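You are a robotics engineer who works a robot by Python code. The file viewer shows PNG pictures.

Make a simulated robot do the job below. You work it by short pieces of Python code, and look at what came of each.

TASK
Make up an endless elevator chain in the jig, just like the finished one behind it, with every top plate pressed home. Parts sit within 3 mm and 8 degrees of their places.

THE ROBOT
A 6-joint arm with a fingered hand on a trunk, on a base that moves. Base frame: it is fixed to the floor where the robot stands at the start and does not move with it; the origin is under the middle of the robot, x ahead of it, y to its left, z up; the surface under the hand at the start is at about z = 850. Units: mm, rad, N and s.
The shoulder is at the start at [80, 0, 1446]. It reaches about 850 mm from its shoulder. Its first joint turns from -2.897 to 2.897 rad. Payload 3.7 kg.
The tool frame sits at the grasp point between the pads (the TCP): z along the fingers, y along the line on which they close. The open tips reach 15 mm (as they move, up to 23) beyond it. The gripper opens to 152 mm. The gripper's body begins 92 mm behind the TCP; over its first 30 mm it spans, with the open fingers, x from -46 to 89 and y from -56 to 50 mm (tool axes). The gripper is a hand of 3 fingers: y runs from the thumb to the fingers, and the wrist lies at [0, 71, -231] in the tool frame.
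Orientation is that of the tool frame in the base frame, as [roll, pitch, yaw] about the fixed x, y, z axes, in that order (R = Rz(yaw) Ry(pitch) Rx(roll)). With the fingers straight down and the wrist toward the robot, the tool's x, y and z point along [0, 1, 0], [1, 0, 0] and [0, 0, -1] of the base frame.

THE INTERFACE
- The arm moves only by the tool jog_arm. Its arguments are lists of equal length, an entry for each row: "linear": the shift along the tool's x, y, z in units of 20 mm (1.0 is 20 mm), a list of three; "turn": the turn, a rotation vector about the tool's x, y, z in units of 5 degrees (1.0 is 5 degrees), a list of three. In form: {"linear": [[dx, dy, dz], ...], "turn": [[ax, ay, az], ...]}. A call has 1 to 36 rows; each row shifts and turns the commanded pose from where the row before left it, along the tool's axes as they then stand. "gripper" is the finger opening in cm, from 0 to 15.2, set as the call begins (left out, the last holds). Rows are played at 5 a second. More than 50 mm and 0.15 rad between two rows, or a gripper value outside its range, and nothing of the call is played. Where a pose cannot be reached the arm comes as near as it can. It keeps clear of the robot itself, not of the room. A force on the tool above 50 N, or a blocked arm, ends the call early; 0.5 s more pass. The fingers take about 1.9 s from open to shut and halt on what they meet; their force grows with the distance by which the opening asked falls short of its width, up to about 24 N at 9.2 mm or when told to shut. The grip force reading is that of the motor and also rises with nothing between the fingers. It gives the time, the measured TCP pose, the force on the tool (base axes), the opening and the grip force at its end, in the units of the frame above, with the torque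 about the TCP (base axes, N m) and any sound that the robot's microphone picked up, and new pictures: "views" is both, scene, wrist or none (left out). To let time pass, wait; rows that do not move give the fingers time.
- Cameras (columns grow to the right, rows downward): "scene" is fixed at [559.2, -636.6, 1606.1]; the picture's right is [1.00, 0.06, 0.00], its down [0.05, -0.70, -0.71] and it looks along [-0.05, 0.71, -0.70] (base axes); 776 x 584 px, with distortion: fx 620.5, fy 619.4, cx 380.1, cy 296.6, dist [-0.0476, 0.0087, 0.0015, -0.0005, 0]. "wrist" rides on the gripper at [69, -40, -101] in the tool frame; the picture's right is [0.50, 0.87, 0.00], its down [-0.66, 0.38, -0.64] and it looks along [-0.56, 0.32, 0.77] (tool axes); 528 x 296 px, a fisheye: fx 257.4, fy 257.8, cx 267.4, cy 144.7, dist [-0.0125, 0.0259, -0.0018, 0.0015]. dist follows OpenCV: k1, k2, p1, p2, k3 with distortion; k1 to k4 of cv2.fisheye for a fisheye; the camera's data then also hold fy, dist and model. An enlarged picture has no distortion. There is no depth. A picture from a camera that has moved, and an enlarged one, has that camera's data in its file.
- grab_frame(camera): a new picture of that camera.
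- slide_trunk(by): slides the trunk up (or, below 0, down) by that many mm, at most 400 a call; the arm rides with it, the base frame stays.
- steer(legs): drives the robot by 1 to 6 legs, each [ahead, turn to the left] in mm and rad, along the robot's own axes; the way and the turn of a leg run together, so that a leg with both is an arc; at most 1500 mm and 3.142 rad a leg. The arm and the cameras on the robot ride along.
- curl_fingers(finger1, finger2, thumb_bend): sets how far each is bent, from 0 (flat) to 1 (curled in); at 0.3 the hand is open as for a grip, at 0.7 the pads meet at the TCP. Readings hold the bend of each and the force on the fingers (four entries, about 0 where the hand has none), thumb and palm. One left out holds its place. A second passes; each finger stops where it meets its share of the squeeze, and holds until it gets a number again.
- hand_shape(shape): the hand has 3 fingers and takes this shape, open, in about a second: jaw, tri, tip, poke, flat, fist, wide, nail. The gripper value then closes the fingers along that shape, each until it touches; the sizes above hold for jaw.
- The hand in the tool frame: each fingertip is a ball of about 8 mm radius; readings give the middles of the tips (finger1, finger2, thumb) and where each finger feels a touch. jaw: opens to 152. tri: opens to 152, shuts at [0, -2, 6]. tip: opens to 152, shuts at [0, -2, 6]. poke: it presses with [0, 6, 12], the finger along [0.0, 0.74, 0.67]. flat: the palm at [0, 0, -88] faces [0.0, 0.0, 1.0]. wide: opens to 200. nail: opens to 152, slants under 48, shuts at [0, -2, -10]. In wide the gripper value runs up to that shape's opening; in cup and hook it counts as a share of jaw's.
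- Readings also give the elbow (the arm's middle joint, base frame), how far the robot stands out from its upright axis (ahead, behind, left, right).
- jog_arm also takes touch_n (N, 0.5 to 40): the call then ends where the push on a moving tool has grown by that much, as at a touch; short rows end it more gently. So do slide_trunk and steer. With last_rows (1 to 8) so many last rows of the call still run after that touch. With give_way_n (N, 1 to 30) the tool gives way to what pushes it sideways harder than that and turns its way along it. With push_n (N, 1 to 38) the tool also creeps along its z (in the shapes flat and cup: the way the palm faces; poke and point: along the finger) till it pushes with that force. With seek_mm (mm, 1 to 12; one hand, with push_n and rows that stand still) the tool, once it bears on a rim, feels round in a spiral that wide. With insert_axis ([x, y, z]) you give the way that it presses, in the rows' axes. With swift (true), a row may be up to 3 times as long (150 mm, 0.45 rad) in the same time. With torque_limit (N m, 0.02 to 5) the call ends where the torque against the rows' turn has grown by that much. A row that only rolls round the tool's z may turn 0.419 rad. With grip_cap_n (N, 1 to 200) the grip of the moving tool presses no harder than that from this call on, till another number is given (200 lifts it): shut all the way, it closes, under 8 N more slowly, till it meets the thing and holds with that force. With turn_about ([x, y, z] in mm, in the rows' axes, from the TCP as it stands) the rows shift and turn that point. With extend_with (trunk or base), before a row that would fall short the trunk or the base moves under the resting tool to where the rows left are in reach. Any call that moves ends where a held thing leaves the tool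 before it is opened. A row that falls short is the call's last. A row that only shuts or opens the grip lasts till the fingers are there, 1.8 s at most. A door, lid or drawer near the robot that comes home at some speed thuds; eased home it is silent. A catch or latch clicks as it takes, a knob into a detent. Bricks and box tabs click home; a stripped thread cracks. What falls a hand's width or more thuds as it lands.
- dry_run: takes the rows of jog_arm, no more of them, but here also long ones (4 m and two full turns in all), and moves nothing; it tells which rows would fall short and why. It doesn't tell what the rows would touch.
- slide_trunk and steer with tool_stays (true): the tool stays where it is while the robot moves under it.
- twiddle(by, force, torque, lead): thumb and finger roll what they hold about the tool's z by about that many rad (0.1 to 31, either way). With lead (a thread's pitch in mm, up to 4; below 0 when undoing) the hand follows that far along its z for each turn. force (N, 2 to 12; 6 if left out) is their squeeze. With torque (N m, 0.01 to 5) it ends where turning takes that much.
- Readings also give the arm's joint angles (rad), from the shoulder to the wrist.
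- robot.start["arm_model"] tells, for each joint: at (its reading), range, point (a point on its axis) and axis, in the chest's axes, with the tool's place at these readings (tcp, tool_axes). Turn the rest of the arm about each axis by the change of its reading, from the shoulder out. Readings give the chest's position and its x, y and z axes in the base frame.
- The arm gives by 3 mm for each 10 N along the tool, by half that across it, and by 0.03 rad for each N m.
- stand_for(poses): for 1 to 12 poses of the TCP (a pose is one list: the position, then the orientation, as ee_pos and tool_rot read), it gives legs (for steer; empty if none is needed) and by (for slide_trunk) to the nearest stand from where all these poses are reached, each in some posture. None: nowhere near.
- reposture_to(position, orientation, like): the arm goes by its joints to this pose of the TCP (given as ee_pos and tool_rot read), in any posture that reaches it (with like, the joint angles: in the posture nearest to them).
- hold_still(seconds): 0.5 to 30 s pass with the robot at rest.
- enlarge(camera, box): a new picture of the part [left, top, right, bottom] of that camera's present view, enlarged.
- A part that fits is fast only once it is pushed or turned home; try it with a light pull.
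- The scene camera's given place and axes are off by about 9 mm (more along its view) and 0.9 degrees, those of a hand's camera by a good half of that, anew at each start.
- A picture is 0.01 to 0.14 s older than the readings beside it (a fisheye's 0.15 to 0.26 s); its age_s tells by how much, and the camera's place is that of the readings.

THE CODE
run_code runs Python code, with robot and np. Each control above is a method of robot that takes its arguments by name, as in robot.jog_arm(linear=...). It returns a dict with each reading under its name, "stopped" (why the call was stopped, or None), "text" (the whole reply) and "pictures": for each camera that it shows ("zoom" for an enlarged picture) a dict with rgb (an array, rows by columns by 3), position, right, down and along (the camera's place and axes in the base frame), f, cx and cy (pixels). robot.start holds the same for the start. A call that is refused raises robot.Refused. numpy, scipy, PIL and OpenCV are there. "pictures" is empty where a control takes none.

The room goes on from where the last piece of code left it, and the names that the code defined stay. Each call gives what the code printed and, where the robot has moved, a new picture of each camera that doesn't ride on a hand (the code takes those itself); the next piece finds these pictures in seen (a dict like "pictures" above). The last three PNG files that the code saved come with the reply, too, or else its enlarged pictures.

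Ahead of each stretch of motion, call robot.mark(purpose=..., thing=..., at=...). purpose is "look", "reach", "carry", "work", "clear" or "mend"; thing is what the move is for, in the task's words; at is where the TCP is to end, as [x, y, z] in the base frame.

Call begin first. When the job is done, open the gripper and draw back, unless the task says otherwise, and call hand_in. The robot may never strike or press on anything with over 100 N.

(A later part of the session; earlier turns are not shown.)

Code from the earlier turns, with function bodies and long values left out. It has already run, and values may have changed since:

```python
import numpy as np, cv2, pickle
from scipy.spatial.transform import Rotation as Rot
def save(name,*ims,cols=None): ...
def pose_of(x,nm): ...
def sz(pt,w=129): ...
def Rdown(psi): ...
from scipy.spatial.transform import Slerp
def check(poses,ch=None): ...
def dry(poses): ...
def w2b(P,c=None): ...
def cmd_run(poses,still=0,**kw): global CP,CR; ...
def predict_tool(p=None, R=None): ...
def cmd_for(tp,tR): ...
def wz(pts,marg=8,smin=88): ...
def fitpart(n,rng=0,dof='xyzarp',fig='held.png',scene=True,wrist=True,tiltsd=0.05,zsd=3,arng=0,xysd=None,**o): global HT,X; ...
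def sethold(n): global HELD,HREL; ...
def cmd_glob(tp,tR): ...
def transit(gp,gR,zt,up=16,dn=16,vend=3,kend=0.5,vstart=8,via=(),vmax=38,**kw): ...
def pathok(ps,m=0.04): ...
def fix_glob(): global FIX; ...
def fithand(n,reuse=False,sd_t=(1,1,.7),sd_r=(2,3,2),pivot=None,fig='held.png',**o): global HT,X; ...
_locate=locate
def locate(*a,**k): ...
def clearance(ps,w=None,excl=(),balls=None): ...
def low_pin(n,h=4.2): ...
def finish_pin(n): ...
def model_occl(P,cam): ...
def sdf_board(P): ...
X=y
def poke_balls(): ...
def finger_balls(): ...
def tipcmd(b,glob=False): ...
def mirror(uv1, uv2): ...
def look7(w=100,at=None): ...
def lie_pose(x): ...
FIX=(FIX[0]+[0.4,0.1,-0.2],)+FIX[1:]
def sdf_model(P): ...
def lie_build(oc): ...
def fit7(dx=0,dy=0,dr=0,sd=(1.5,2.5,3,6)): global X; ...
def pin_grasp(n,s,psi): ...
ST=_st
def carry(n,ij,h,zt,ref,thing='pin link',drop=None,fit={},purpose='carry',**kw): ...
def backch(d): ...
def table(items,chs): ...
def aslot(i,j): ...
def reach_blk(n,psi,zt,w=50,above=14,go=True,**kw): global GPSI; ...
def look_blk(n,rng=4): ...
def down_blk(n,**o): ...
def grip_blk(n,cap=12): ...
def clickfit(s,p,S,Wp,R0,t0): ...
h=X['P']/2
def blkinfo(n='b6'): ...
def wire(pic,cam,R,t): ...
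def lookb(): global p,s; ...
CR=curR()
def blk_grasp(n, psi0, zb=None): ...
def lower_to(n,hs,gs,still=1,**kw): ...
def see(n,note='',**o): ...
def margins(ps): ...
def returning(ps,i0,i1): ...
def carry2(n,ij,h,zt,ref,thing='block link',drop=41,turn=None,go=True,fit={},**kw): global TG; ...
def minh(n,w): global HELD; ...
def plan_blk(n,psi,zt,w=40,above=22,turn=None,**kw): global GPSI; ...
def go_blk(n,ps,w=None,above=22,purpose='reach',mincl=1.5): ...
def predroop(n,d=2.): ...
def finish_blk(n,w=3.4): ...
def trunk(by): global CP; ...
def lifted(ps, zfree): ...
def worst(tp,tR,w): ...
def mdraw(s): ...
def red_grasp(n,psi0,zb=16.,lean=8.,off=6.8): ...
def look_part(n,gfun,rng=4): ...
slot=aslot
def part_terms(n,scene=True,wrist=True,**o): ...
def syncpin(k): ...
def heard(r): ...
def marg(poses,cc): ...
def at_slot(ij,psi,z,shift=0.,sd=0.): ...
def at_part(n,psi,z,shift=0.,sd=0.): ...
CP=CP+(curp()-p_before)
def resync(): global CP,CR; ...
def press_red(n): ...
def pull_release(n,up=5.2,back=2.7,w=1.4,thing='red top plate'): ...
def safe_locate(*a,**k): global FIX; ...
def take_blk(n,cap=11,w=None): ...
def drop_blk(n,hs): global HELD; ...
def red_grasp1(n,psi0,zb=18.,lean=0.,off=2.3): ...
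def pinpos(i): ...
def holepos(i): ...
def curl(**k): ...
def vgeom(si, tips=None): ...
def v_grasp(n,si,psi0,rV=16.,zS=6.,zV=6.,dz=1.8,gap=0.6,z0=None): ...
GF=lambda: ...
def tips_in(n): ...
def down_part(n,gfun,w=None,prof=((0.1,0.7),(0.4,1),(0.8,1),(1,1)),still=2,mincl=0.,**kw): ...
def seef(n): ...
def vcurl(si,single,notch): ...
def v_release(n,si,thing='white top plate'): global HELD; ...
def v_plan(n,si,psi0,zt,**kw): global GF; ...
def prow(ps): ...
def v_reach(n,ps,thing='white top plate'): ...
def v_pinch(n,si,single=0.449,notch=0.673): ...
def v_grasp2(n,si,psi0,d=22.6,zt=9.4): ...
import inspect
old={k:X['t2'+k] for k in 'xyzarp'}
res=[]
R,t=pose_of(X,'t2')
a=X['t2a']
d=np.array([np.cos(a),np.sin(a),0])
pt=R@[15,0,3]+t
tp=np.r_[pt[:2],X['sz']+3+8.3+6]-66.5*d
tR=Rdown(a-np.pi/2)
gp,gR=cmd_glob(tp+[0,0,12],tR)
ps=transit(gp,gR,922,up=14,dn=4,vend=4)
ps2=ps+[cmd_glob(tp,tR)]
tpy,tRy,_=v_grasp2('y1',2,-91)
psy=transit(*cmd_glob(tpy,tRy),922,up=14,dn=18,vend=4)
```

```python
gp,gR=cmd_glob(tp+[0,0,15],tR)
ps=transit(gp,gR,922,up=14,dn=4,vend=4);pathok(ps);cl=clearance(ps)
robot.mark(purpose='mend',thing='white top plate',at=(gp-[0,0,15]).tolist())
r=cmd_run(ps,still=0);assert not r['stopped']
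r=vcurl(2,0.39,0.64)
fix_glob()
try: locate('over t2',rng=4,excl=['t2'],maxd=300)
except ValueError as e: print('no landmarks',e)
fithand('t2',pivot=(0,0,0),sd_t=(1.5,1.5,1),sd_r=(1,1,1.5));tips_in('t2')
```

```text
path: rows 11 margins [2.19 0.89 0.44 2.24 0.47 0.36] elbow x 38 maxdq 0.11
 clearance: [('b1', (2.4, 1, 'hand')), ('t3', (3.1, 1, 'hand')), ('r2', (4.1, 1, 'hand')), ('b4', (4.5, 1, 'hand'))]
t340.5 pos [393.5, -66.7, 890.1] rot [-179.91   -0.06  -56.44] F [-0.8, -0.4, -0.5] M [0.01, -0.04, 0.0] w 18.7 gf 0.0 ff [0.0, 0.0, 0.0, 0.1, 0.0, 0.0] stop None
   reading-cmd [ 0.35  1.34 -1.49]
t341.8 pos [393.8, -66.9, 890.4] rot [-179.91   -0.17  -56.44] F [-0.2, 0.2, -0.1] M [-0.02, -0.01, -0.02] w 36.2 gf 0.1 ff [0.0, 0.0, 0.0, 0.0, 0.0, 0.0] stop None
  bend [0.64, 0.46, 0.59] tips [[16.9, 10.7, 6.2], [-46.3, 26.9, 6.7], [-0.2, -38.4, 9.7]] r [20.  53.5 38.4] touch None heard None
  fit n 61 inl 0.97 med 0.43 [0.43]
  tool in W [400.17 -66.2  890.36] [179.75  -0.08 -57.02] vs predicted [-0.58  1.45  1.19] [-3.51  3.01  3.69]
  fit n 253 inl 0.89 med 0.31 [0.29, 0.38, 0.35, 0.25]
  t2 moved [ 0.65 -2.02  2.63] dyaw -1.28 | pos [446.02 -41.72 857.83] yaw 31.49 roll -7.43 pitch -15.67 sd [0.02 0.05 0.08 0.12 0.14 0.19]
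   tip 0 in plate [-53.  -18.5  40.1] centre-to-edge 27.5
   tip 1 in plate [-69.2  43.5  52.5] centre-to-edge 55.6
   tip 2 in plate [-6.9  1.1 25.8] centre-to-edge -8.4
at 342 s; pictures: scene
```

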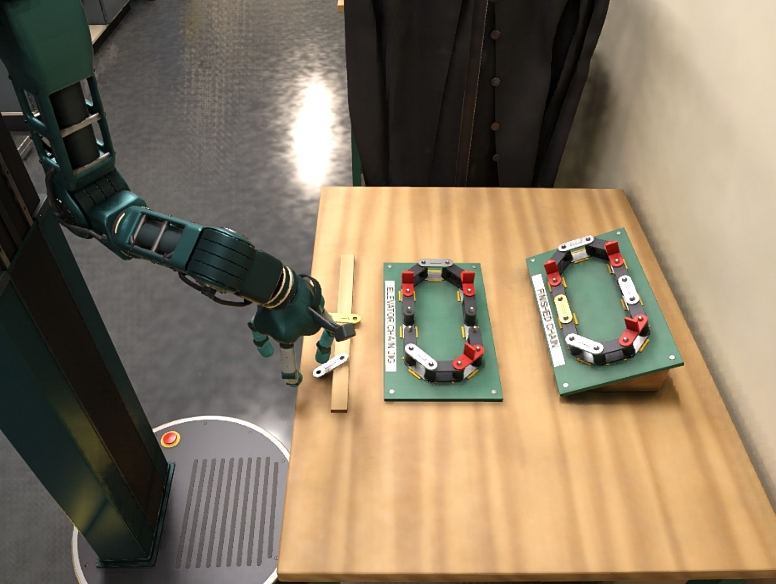

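```python
for k,v in res[1].items(): X['t2'+k]=v
X['t2z']=855.25;X['t2y']=-39.8
r=cmd_run([],still=5,grip_cap_n=12) if False else None
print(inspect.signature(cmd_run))
r=cmd_run([(CP,CR)],still=5,grip_cap_n=12);print(r['bend'],r['fingertips'])
```

```text
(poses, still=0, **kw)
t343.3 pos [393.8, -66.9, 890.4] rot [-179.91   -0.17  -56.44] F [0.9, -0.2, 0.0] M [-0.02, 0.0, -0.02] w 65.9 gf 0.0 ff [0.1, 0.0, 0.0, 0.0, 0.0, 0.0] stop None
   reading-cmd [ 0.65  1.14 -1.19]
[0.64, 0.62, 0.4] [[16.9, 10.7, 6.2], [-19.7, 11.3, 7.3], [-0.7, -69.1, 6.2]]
at 343 s; pictures: scene
```

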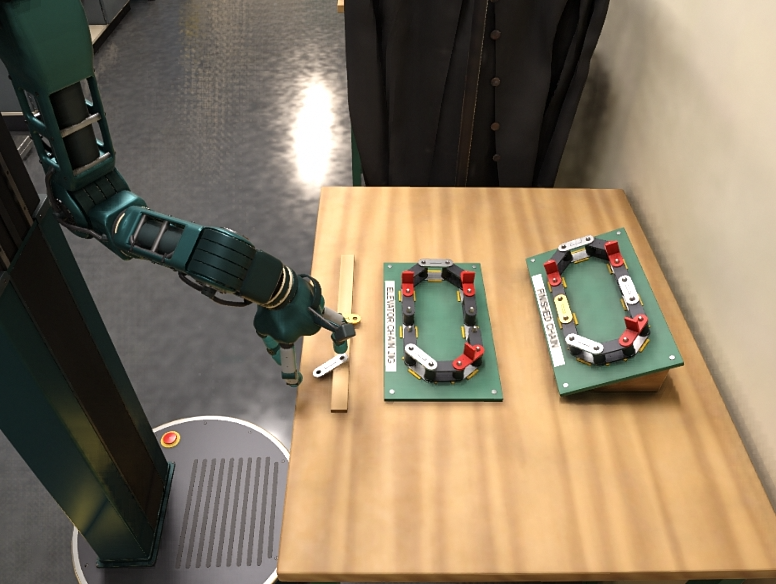

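```python
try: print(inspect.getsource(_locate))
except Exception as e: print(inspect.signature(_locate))
fix_glob();print(FIX[0])
locate('over t2',rng=4,add=['t2'],maxd=300,fig='loc.png');tips_in('t2')
```

```text
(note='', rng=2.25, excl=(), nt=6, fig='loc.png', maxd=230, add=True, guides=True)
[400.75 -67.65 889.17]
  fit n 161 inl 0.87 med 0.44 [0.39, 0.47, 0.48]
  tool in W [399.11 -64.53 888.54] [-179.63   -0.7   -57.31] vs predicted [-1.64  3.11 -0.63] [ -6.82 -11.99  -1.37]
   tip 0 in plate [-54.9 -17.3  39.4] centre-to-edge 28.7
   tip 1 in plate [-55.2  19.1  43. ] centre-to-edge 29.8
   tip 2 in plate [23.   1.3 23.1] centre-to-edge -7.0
at 343 s; pictures: loc.png
```

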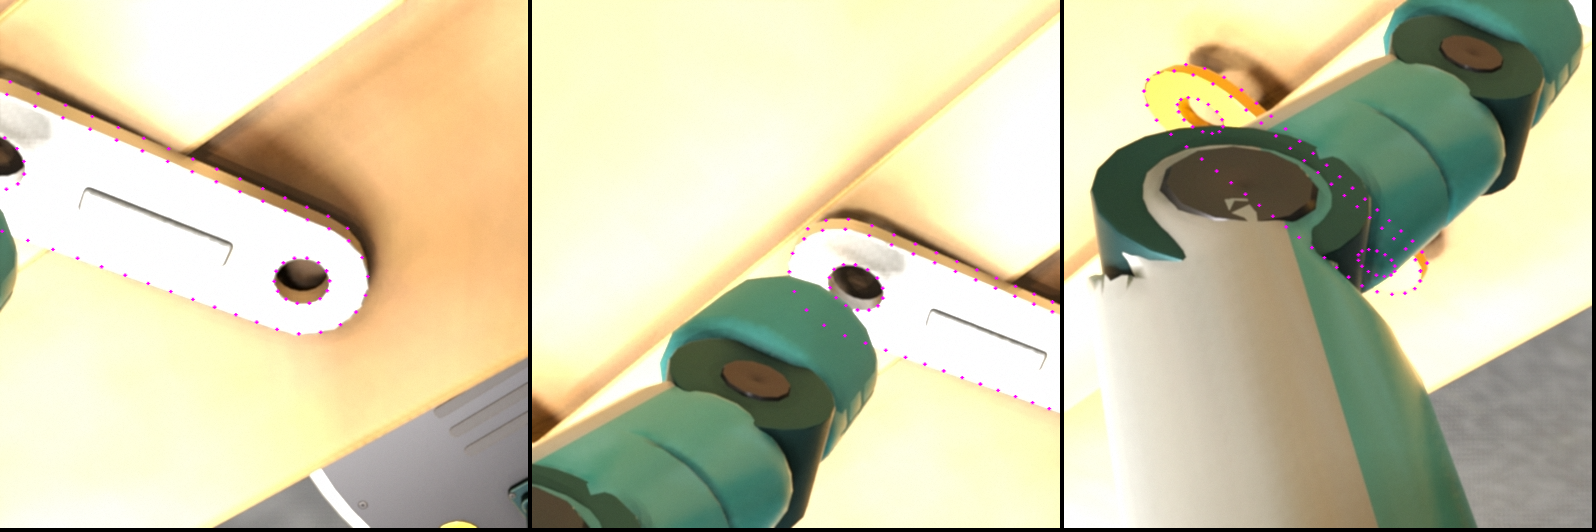

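```python
R,t=pose_of(X,'t2');a=X['t2a'];d=np.array([np.cos(a),np.sin(a),0])
th=FIX[0]+FIX[1]@np.array([-0.3,-68.5,6.0]);print('thumb',th)
goal=np.r_[457.3,-30.8,867.2];dv=goal-th;print(dv)
ps=[(CP+dv*[g,g,f],CR) for f,g in ((.2,.6),(.5,1),(.75,1),(.92,1),(1,1))]
pathok(ps)
r=cmd_run(ps,still=2);print(r['touch'],r['fingertips'])
fitpart('t2',dof='xyzarp',wrist=False,tiltsd=0.3,zsd=1,fig='held.png')
```

```text
thumb [456.66 -27.32 882.97]
[  0.64  -3.48 -15.77]
t344.8 pos [394.9, -71.1, 875.7] rot [-179.79   -0.06  -56.44] F [0.0, -0.3, 0.6] M [0.0, -0.01, 0.01] w 65.9 gf 0.1 ff [0.0, 0.1, 0.0, 0.0, 0.2, 0.0] stop None
   reading-cmd [ 1.12  0.41 -0.11]
Traceback (most recent call last):
  File "code230", line 6, in <module>
    r=cmd_run(ps,still=2);print(r['touch'],r['fingertips'])
                                ~^^^^^^^^^
KeyError: 'touch'
at 345 s; pictures: scene
```

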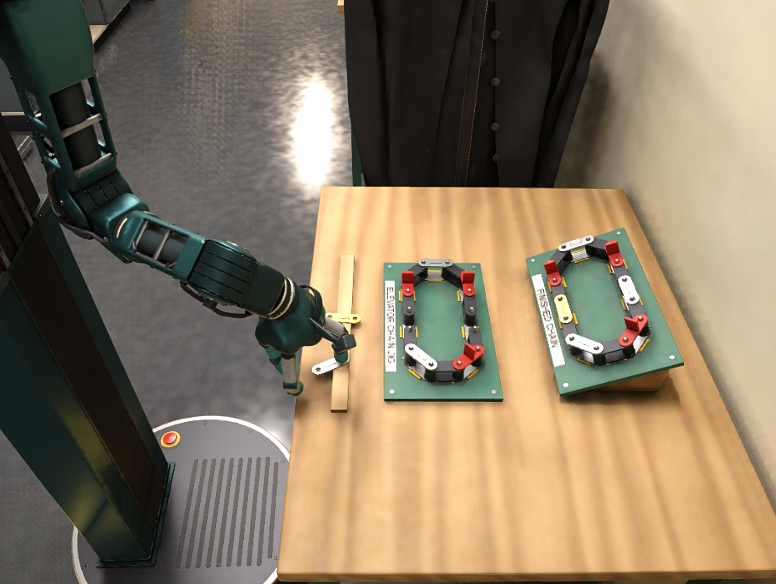

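```python
X['t2r']=np.radians(-2);X['t2p']=np.radians(-3);X['t2z']=856.6
fitpart('t2',dof='xyzarp',wrist=False,tiltsd=0.3,zsd=0.5,fig='held.png')
tpp,tRp=predict_tool();print(tpp, tpp+tRp@np.array(ST['fingertips'][2]))
save('a.png',wz(np.array([[445,-39,857.]])) if False else sz(np.array([450,-35,860.]),w=90)['rgb'])
```

```text
fit n 72 inl 1.00 med 0.13 [0.13]
  t2 moved [-0.18 -0.2  -0.  ] dyaw 0.07 | pos [445.19 -40.   856.6 ] yaw 32.83 roll 0.03 pitch 1.05 sd [0.03 0.08 0.1  0.12 0.1  0.15]
[399.71 -68.07 872.61] [457.55 -30.19 866.84]
at 345 s; pictures: held.png, a.png
```

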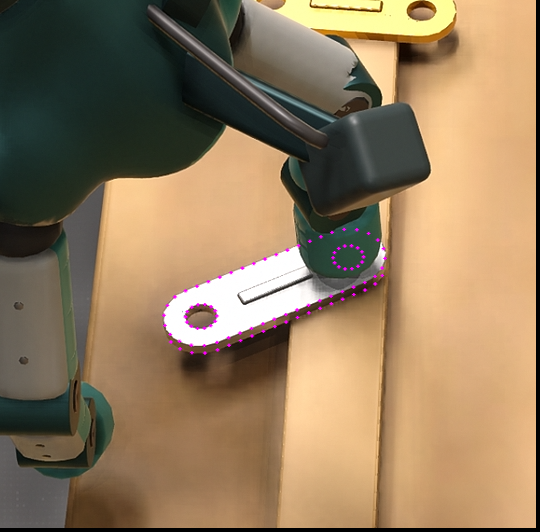

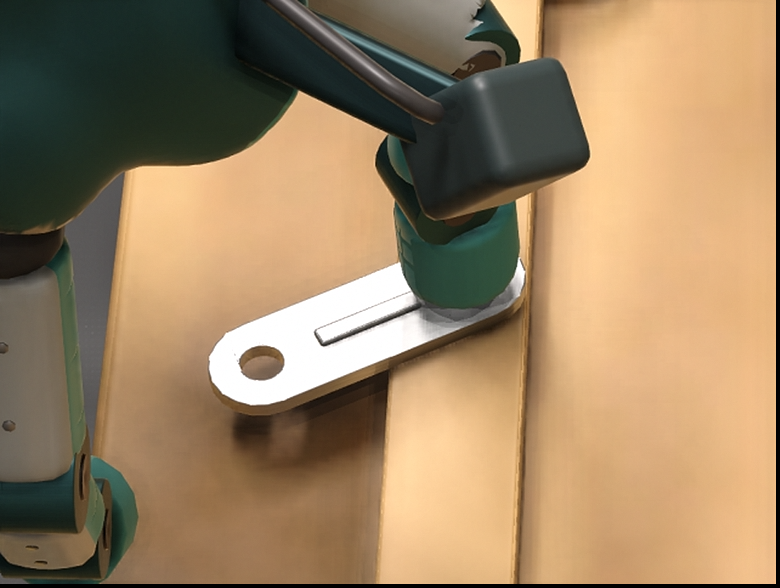

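```python
dd=np.array([np.cos(np.radians(30)),np.sin(np.radians(30)),0])
robot.mark(purpose='mend',thing='white top plate',at=(CP+dd*14).tolist())
ps=[(CP+dd*s_+[0,0,z],CR) for s_,z in ((0.3,-.8),(2,-1),(5,-1),(8.5,-1),(12,-1),(14,-1))]
pathok(ps)
r=cmd_run(ps,still=2);print(r.get('touch'),r['fingertips'])
X['t2x']+=11;X['t2y']+=6.4
fitpart('t2',dof='xyzarp',wrist=False,tiltsd=0.05,zsd=0.3,fig='held.png',rng=6)
```

```text
t346.8 pos [408.4, -64.8, 875.1] rot [-179.68   -0.06  -56.49] F [-0.4, -0.2, 1.6] M [0.07, -0.07, 0.05] w 67.6 gf 0.8 ff [0.0, 0.0, 0.1, 0.1, 1.4, 0.0] stop None
   reading-cmd [ 2.49 -0.29  0.29]
[None, None, [-0.3, -71.0, 13.6]] [[16.9, 10.7, 6.2], [-16.7, 10.4, 6.2], [0.0, -71.8, 7.4]]
  fit n 76 inl 1.00 med 0.10 [0.1]
  t2 moved [-6.07 -3.6   0.  ] dyaw -0.76 | pos [450.12 -37.2  856.6 ] yaw 32.07 roll 0.04 pitch 0.59 sd [0.02 0.05 0.06 0.11 0.09 0.14]
at 347 s; pictures: scene, held.png
```

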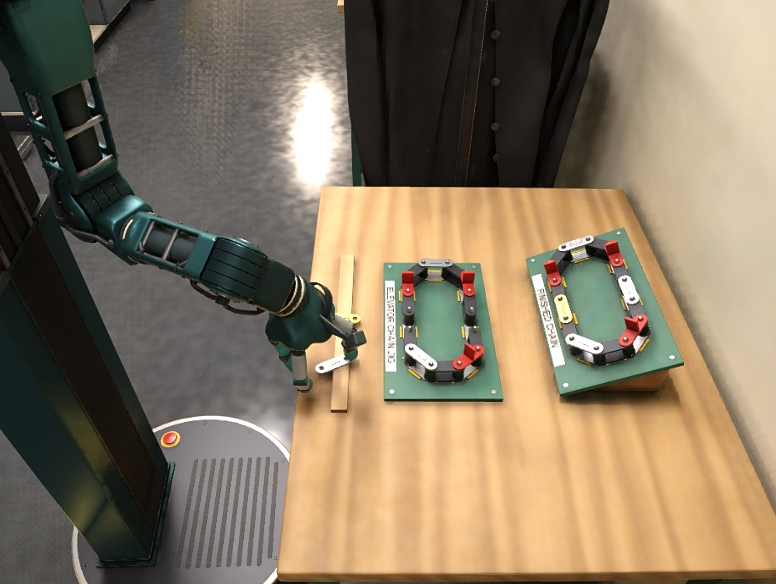

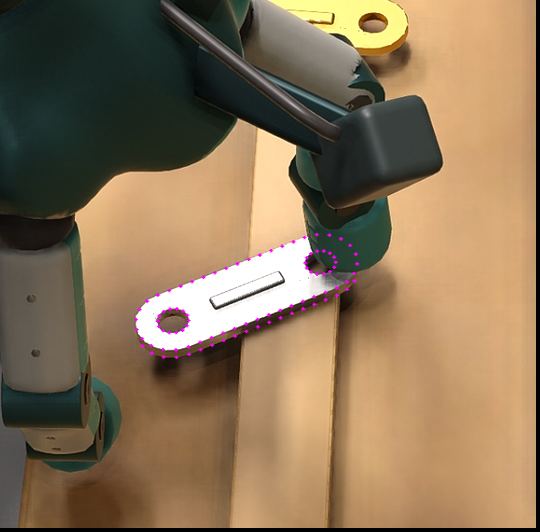

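```python
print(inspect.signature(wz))
tpp,tRp=predict_tool();print(tpp, tpp+tRp@np.array(ST['fingertips'][2]))
locate('drag t2',rng=3,maxd=300,fig='loc.png');tips_in('t2')
s=sz(np.array([458,-33,860.]),w=70)
w=robot.grab_frame(camera='wrist')['pictures']['wrist']
import cv2
save('a.png',s['rgb'],cv2.resize(w['rgb'],None,fx=2,fy=2))
```

```text
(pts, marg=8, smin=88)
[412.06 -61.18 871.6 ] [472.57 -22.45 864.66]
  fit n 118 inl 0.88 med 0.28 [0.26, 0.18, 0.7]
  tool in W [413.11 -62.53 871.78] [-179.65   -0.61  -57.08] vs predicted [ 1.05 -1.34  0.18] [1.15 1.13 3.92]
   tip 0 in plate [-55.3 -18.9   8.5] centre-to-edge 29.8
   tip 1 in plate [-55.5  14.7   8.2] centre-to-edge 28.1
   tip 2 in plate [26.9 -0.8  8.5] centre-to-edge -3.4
at 347 s; pictures: loc.png, a.png
```

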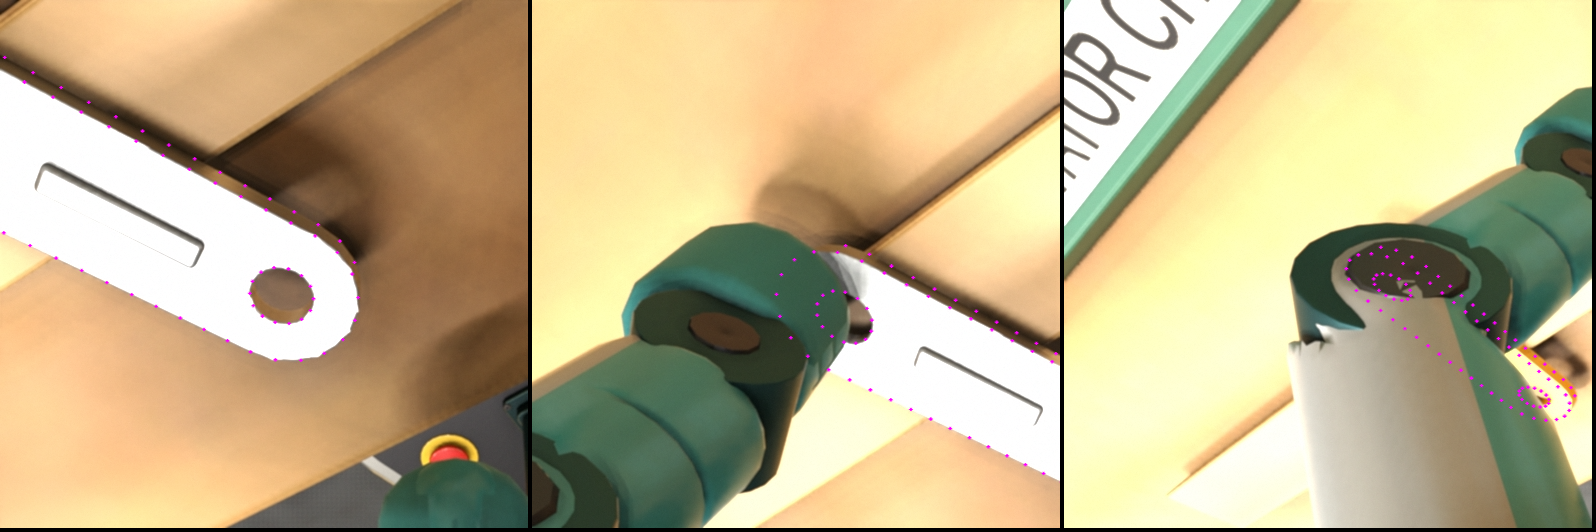

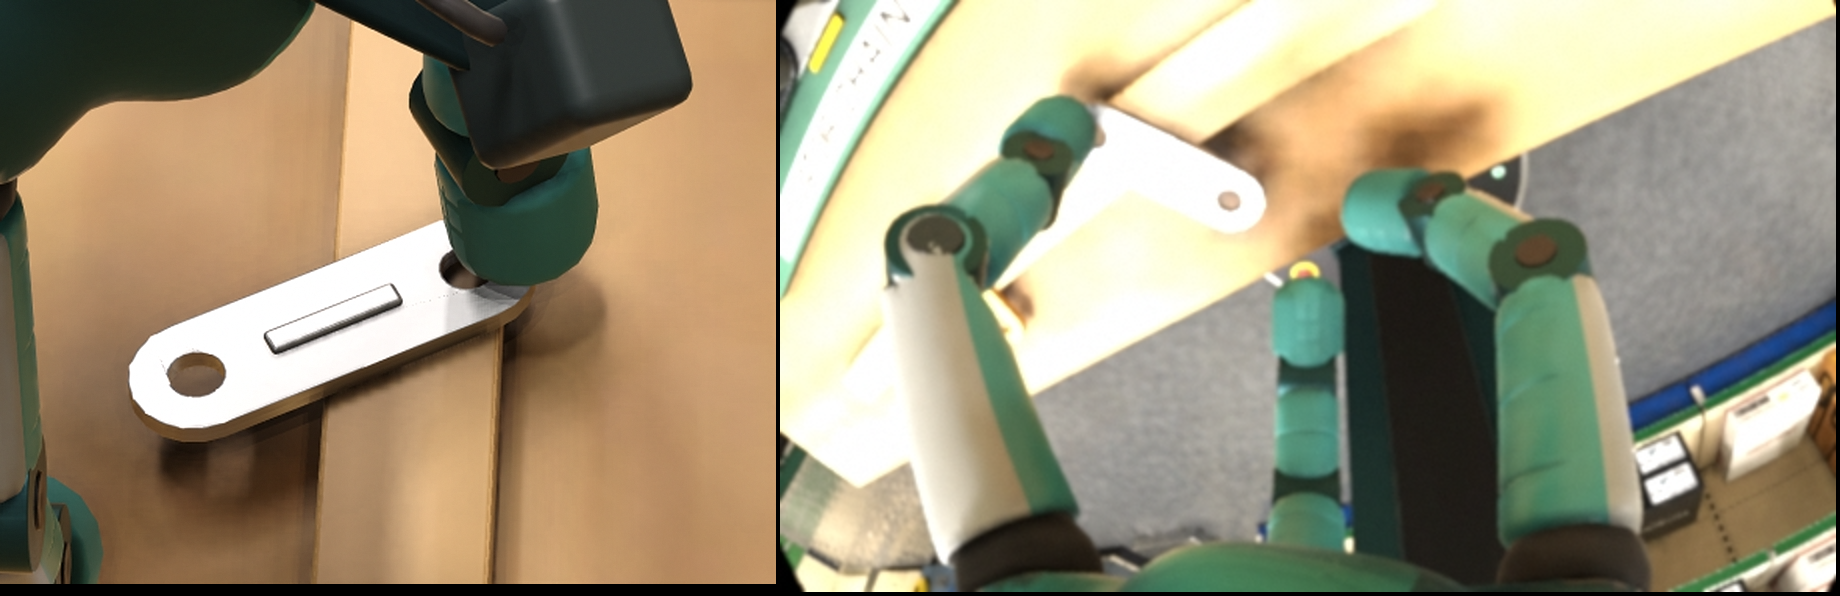

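```python
robot.mark(purpose='mend',thing='white top plate',at=(CP+dd*2+[0,0,5]).tolist())
ps=[(CP+dd*s_+[0,0,z],CR) for s_,z in ((0.6,0.9),(1.2,2),(1.8,3.5),(2,5))]
r=cmd_run(ps,still=3);print(r.get('touch'),r['fingertips'])
fitpart('t2',dof='xyzarp',wrist=False,tiltsd=0.3,zsd=0.5,fig='held.png',rng=3)
```

```text
t348.3 pos [409.1, -63.5, 879.3] rot [-179.85   -0.06  -56.38] F [-0.4, 0.8, 0.1] M [-0.01, 0.01, 0.03] w 66.1 gf 0.1 ff [0.0, 0.0, 0.1, 0.0, 0.0, 0.0] stop None
   reading-cmd [ 1.46  0.01 -0.51]
None [[16.9, 10.7, 6.2], [-16.7, 10.4, 6.2], [0.4, -69.8, 6.2]]
  fit n 83 inl 0.98 med 0.12 [0.12]
  t2 moved [-0.01 -0.01  0.01] dyaw 0.07 | pos [450.12 -37.21 856.61] yaw 32.14 roll 0.03 pitch 0.66 sd [0.02 0.08 0.1  0.1  0.09 0.13]
at 348 s; pictures: scene, held.png
```

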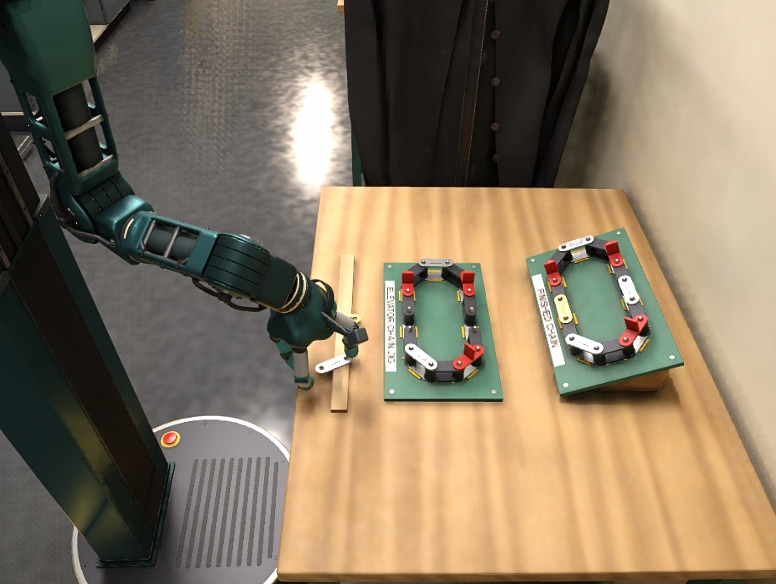

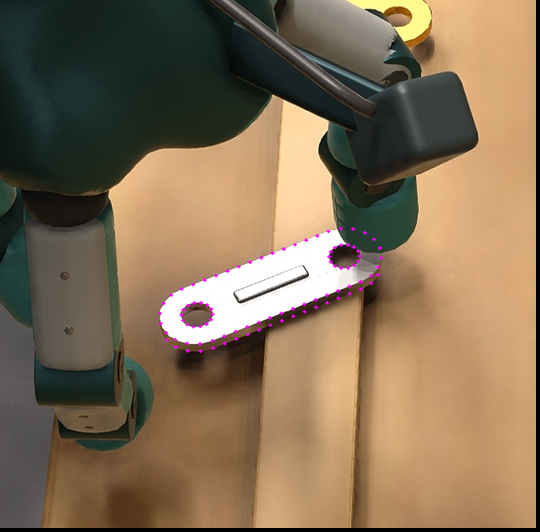

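```python
n='t2'
X['t2z']=X['sz'];X['t2r']=X['t2p']=0.
fitpart('t2',dof='xya',wrist=False,fig=None)
locate('t2 flat',rng=3,maxd=300)
GF=lambda:v_grasp2('t2',2,-58,d=21.5,zt=9.5)
tp,tR,_=GF();print(tp,FIX[0])
p0=FIX[0];sl=Slerp([0,1],Rot.from_matrix([FIX[1],tR]))
ps=[cmd_for(np.r_[(p0+(tp-p0)*g)[:2],tp[2]+z],sl(g).as_matrix()) for g,z in ((.2,11.5),(.55,11.5),(.87,11),(1,10.5))]
pathok(ps);clearance(ps)
robot.mark(purpose='reach',thing='white top plate',at=cmd_for(tp,tR)[0].tolist())
r=cmd_run(ps,still=3)
locate('over t2',rng=3,maxd=300,fig='loc.png');tips_in('t2');print(GF()[0]-FIX[0])
```

```text
fit n 83 inl 0.99 med 0.17 [0.17]
  t2 moved [ 0.08 -0.17  0.  ] dyaw -0.51 | pos [450.2  -37.38 856.87] yaw 31.63 roll 0.00 pitch 0.00 sd [0.02 0.02 0.04]
  fit n 413 inl 0.87 med 0.48 [0.37, 0.41, 0.41, 0.37, 0.62, 0.64, 0.33, 0.6, 0.38, 0.78, 0.2, 1.1]
  tool in W [415.51 -61.42 877.2 ] [-179.8    -0.51  -57.36] vs predicted [0.64 0.12 0.37] [ 0.1   3.16 -4.91]
[431.89 -48.65 866.37] [415.51 -61.42 877.2 ]
 clearance: [('t2', (2.7, 1, 'hand')), ('b1', (54.8, 4, 'hand')), ('t3', (56.0, 4, 'hand')), ('y1', (56.3, 4, 'hand'))]
t349.8 pos [425.1, -50.8, 879.2] rot [179.91   0.57 -57.12] F [-0.2, -0.3, 0.6] M [0.02, 0.03, 0.03] w 66.1 gf 0.1 ff [0.0, 0.0, 0.0, 0.0, 0.0, 0.0] stop None
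   reading-cmd [ 1.44 -0.16 -0.28]
  fit n 511 inl 0.85 med 0.50 [0.32, 0.42, 0.5, 0.28, 0.87, 0.59, 0.32, 0.48, 0.39, 0.88, 0.51, None, 0.89]
  tool in W [431.64 -48.66 877.68] [179.76   0.43 -58.03] vs predicted [-0.26 -0.01  0.81] [4.07 7.54 5.94]
   tip 0 in plate [-32.3 -16.8  14.5] centre-to-edge 10.8
   tip 1 in plate [-32.2  16.8  14.8] centre-to-edge 10.8
   tip 2 in plate [48.1  0.2 14.3] centre-to-edge 17.7
[  0.26   0.01 -11.31]
at 350 s; pictures: scene, loc.png
```

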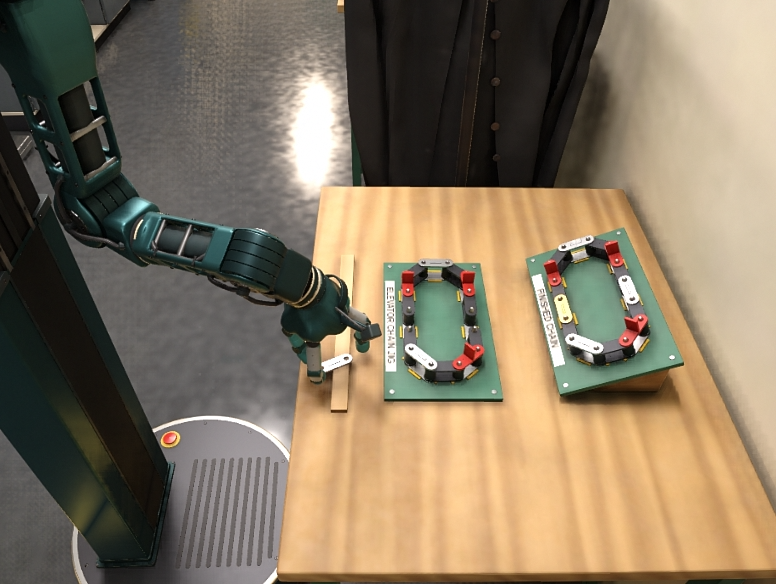

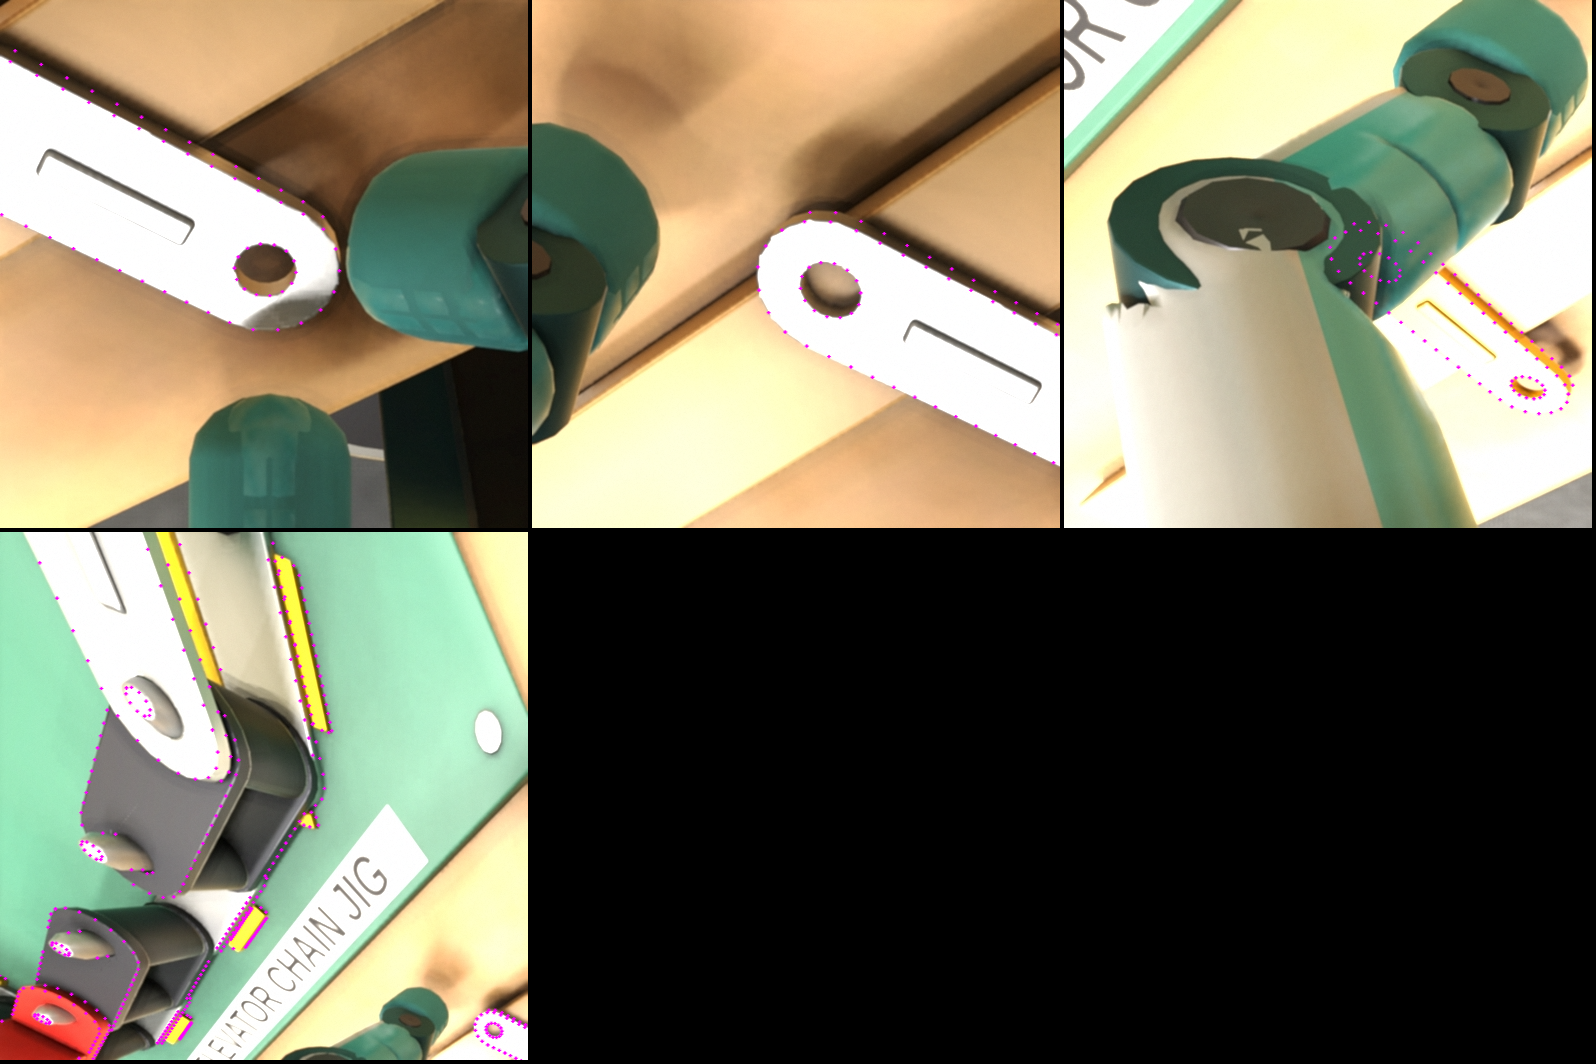

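```python
down_part('t2',GF,None,prof=((0.2,0.7),(0.55,1),(0.87,1),(1,1)),still=3,grip_cap_n=5)
fithand('t2',pivot=(0,0,0),sd_t=(.6,.6,.4),sd_r=(.5,.5,.8));tips_in('t2')
```

```text
clearance: [('t2', (0.5, 4, 'hand')), ('b1', (54.1, 2, 'hand')), ('y1', (55.6, 4, 'hand')), ('t3', (55.6, 2, 'hand'))]
t351.3 pos [425.2, -50.7, 868.7] rot [-179.91   -0.06  -57.64] F [0.4, 0.5, 0.5] M [0.01, 0.03, 0.01] w 66.5 gf 0.0 ff [0.1, 0.0, 0.0, 0.1, 0.0, 0.1] stop None
   reading-cmd [ 1.29 -0.08  0.42]
  fit n 450 inl 0.83 med 0.46 [0.45, 0.46, 1.19, 0.35, 0.98, 0.63, 0.3, 0.49, 0.31, 0.8, 0.36]
  tool in W [431.33 -49.13 866.45] [-179.99   -0.11  -58.51] vs predicted [-0.56 -0.48  0.08] [-1.5  -1.06 -2.48]
  off [ 0.56  0.48 -0.08] [0.09 0.06 0.14]
  fit n 224 inl 0.93 med 0.37 [0.54, 0.41, 0.17, 0.51]
  t2 moved [ 0.01  0.01 -0.01] dyaw 0.20 | pos [450.21 -37.37 856.86] yaw 31.84 roll 0.28 pitch 0.26 sd [0.04 0.05 0.09 0.17 0.16 0.25]
   tip 0 in plate [-33.1 -16.9   3.4] centre-to-edge 11.3
   tip 1 in plate [-32.6  16.7   3.1] centre-to-edge 10.9
   tip 2 in plate [47.3 -0.2  3.6] centre-to-edge 17.0
at 351 s; pictures: scene
```

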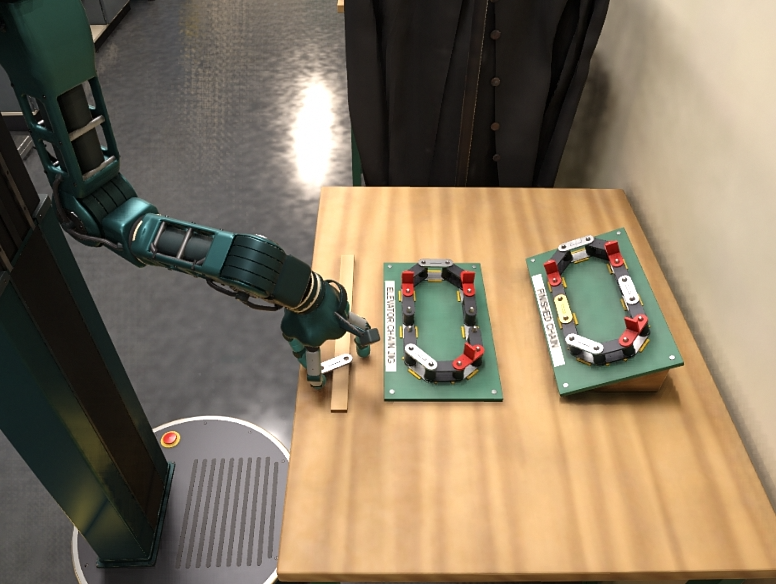

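```python
v_pinch('t2',2,single=0.459)
```

```text
t352.6 pos [425.2, -50.6, 868.8] rot [-179.91   -0.11  -57.64] F [0.5, 0.8, -0.3] M [0.03, -0.02, -0.03] w 52.2 gf 3.0 ff [1.4, 1.3, 0.0, 0.0, 2.5, 0.0] stop None
  bend [0.65, 0.65, 0.45] tips [[14.4, 8.0, 7.3], [-13.6, 7.9, 7.4], [-0.2, -58.6, 6.4]] r [16.5 15.7 58.6] touch [[8.6, 4.1, 7.4], [-7.7, 3.5, 7.7], [0.7, -50.6, 7.1]] heard None
  fit n 305 inl 0.83 med 0.37 [0.85, 0.24, 1.0, 0.6, 0.39, 0.5, 0.26, 0.49]
  tool in W [431.38 -49.13 867.06] [179.78   0.03 -58.49] vs predicted [ 0.05 -0.    0.61] [-0.09  4.5   0.33]
  fit n 209 inl 0.78 med 0.56 [0.49, 0.57, 0.7, 0.5]
  t2 moved [-0.88  0.06 -0.04] dyaw 0.10 | pos [449.33 -37.31 856.82] yaw 31.94 roll 0.18 pitch -0.66 sd [0.11 0.11 0.21 0.32 0.3  0.49]
   tip 0 in plate [-29.6 -14.9   3.4] centre-to-edge 7.7
   tip 1 in plate [-29.3  13.1   3.2] centre-to-edge 6.1
   tip 2 in plate [37.1 -0.8  3.2] centre-to-edge 6.8
  in tool: centre [ -0.69 -21.52  10.16] axis -90.4 up [ 0.    0.02 -1.  ]
at 353 s; pictures: scene
```

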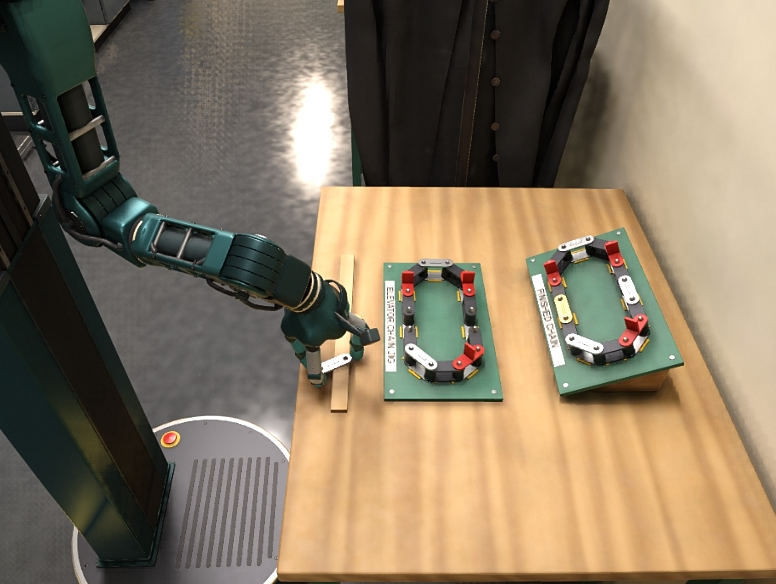

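```python
c,a=slot(8,9);print(c,np.degrees(a))
robot.mark(purpose='carry',thing='white top plate',at=(w2b(np.r_[c,X['jz']+45])+[0,-22,0]).tolist())
ps=[(CP+[0,0,z],CR) for z in (1.5,4.5,9,15)]
r=cmd_run(ps,still=2);print(r['fingertips'],r.get('touch'))
locate('lift',excl=['t2'],maxd=300);fithand('t2',pivot=(0,0,1.5),sd_t=(1,1,1),sd_r=(2,2,1.5),fig='held.png');tips_in('t2');sethold('t2')
ps=carry2('t2',(8,9),45.5,926,94,thing='white top plate',drop=10,dn=6,vmax=30,up=4,go=False)
```

```text
[663.16  43.64] 94.4017574226165
t353.9 pos [424.7, -51.1, 883.5] rot [179.97  -0.11 -57.64] F [-0.1, -0.4, -0.1] M [-0.04, 0.0, -0.02] w 51.1 gf 5.4 ff [2.5, 2.1, 0.0, 0.0, 4.3, 0.0] stop None
   reading-cmd [ 0.79 -0.48  0.22]
[[14.4, 8.0, 7.3], [-13.6, 7.9, 7.4], [0.4, -55.8, 6.3]] [[9.2, 3.7, 9.4], [-9.1, 3.8, 9.4], [1.0, -50.2, 6.6]]
  fit n 386 inl 0.83 med 0.48 [1.06, 0.21, 0.91, 0.55, 0.48, 0.41, 0.39, 0.47, None, 0.6]
  tool in W [432.17 -49.28 882.32] [179.91  -0.11 -58.47] vs predicted [ 0.8  -0.16  0.11] [-0.88 -3.06  0.37]
  fit n 194 inl 0.87 med 0.40 [0.32, 0.41, 0.29, 0.6]
  t2 moved [-1.   -1.04 -0.36] dyaw -0.50 | pos [449.15 -38.51 871.77] yaw 31.46 roll -0.86 pitch -2.37 sd [0.06 0.06 0.12 0.19 0.19 0.29]
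   tip 0 in plate [-27.9 -14.8   4.2] centre-to-edge 6.9
   tip 1 in plate [-27.9  13.2   4.5] centre-to-edge 5.4
   tip 2 in plate [35.8 -0.7  2.7] centre-to-edge 5.5
  in tool: centre [ -0.33 -20.12  10.52] axis -89.9 up [-0.01  0.04 -1.  ]
 goal [653.51  26.7  914.93] [177.57   0.79   5.33]
 path: rows 15 margins [2.32 0.95 0.49 2.19 0.28 0.75] elbow x 50 maxdq 0.20
 clearance: [('p6', (7.0, 14, 'hand')), ('b2', (10.3, 14, 'hand')), ('r2', (10.9, 10, 'hand')), ('b3', (12.2, 14, 'hand'))]
 model clearance 76 at row 14
at 354 s; pictures: scene
```

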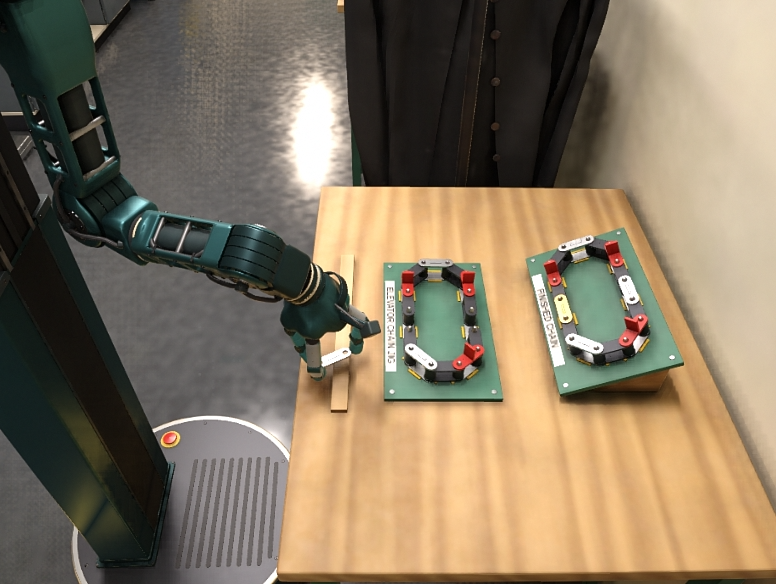

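```python
r=curl(thumb_bend=0.446)
locate('eased',excl=['t2'],maxd=300);fithand('t2',pivot=(0,0,1.5),sd_t=(1,1,1),sd_r=(2,2,1.5));tips_in('t2');sethold('t2')
```

```text
t354.8 pos [424.9, -51.2, 883.5] rot [-179.91   -0.11  -57.64] F [-0.8, 0.9, -0.7] M [0.0, 0.01, 0.0] w 51.2 gf 0.0 ff [0.1, 0.1, 0.0, 0.0, 0.0, 0.0] stop None
  bend [0.68, 0.68, 0.44] tips [[10.0, 5.8, 5.2], [-10.5, 6.4, 5.5], [0.2, -59.6, 6.3]] r [11.6 12.3 59.6] touch None heard None
  fit n 382 inl 0.83 med 0.42 [0.55, 0.27, 0.94, 0.53, 0.39, 0.36, 0.33, 0.44, None, 0.56]
  tool in W [432.34 -49.18 882.24] [179.83   0.   -58.47] vs predicted [ 0.18  0.1  -0.08] [ 0.96  2.13 -0.07]
  fit n 41 inl 0.61 med 0.72 [0.76, 0.7, 0.79, 0.55]
  t2 moved [ 1.31 -3.38 -1.96] dyaw -1.30 | pos [450.61 -41.78 869.7 ] yaw 30.15 roll -1.90 pitch -1.93 sd [0.14 0.26 0.45 0.72 0.97 1.09]
   tip 0 in plate [-24.8  -7.6   8. ] centre-to-edge -0.9
   tip 1 in plate [-25.9  12.9   8.4] centre-to-edge 4.3
   tip 2 in plate [40.2  3.8  4.8] centre-to-edge 10.2
  in tool: centre [  3.24 -19.48  12.49] axis -88.7 up [-0.03  0.04 -1.  ]
at 355 s; pictures: scene
```

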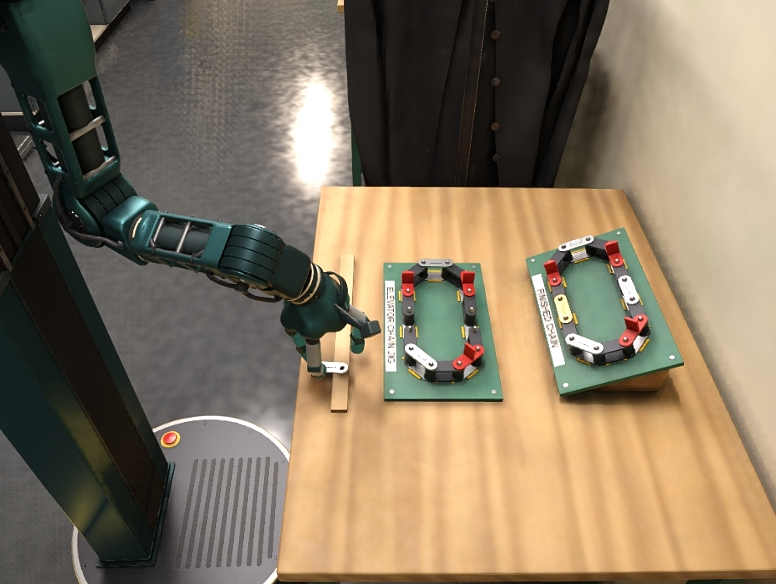

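```python
HELD=None
s=sz(np.array([440,-40,856.]),w=90)
w=robot.grab_frame(camera='wrist')['pictures']['wrist']
save('a.png',s['rgb'],cv2.resize(w['rgb'],None,fx=2,fy=2))
```

```text
at 355 s; pictures: a.png
```

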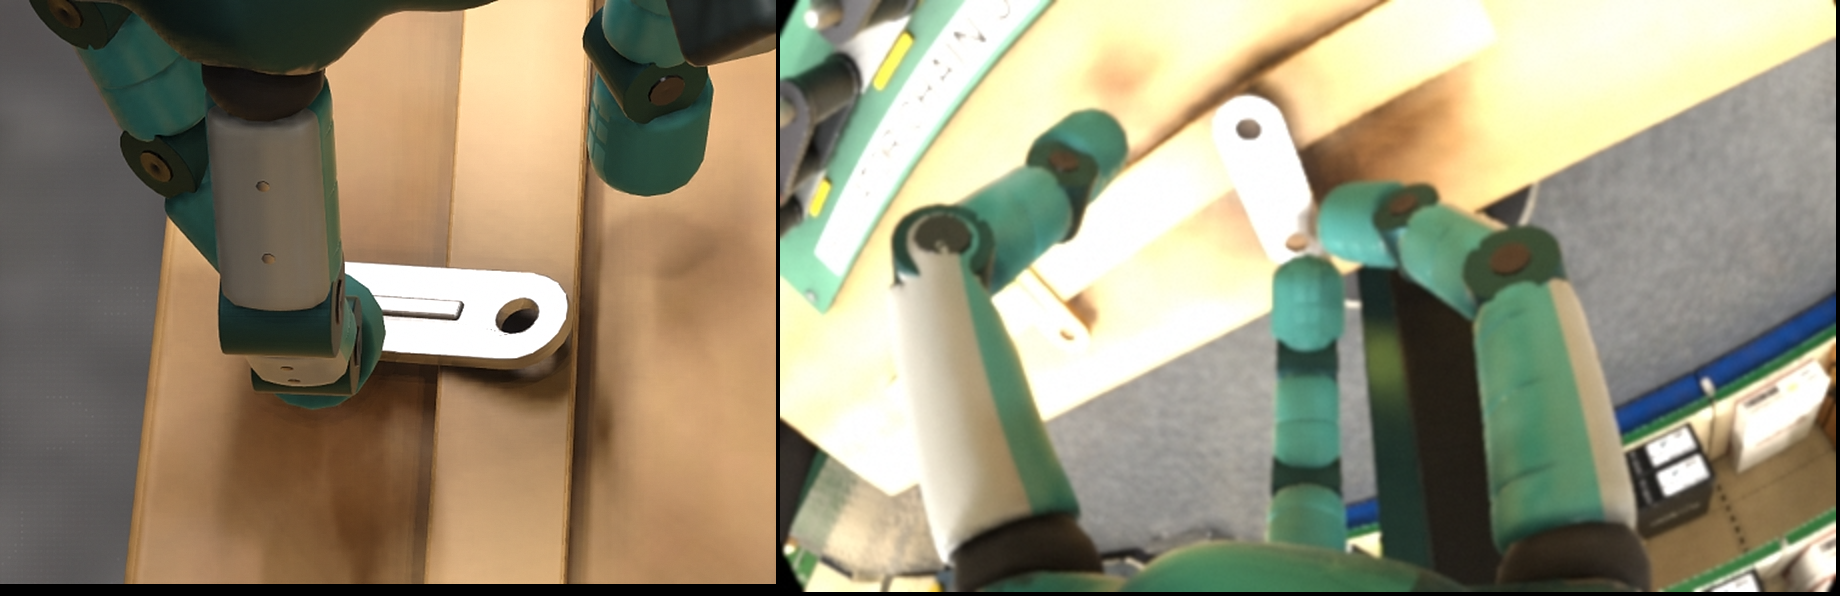

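```python
X['t2x']=441;X['t2y']=-42;X['t2z']=854;X['t2a']=np.radians(-8);X['t2r']=np.radians(2);X['t2p']=np.radians(-13)
fitpart('t2',dof='xyzarp',wrist=False,tiltsd=0.3,zsd=2,rng=6,arng=10,fig='a.png')
fithand('t2',pivot=(0,0,0),sd_t=(2,2,2),sd_r=(3,3,3),fig='b.png')
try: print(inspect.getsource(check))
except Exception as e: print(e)
print(ST['joint angles'],ST['trunk travel left (down, up)'])
print(robot.start['arm_model'])
```

```text
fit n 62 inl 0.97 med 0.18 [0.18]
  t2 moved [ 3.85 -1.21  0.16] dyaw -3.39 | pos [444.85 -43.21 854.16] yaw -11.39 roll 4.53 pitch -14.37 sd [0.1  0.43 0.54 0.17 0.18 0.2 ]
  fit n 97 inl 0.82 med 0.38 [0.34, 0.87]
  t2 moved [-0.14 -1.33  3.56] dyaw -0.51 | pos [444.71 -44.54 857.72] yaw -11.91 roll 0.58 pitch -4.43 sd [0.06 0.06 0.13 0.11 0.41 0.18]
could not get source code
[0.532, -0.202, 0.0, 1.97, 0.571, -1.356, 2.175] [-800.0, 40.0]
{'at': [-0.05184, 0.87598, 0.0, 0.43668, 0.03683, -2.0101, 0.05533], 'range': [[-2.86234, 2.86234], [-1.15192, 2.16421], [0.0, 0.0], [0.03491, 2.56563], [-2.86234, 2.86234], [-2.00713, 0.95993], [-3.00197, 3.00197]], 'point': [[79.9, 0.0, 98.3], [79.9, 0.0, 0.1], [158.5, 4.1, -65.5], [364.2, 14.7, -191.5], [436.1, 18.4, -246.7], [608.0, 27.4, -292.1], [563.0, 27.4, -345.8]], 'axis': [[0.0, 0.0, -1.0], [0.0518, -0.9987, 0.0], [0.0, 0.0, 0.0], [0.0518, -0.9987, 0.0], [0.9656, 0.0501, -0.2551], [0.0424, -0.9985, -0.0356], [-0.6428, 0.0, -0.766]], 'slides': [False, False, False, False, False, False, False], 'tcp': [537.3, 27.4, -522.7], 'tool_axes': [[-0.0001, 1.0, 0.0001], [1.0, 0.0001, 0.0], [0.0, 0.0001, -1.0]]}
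at 355 s; pictures: a.png, b.png
```

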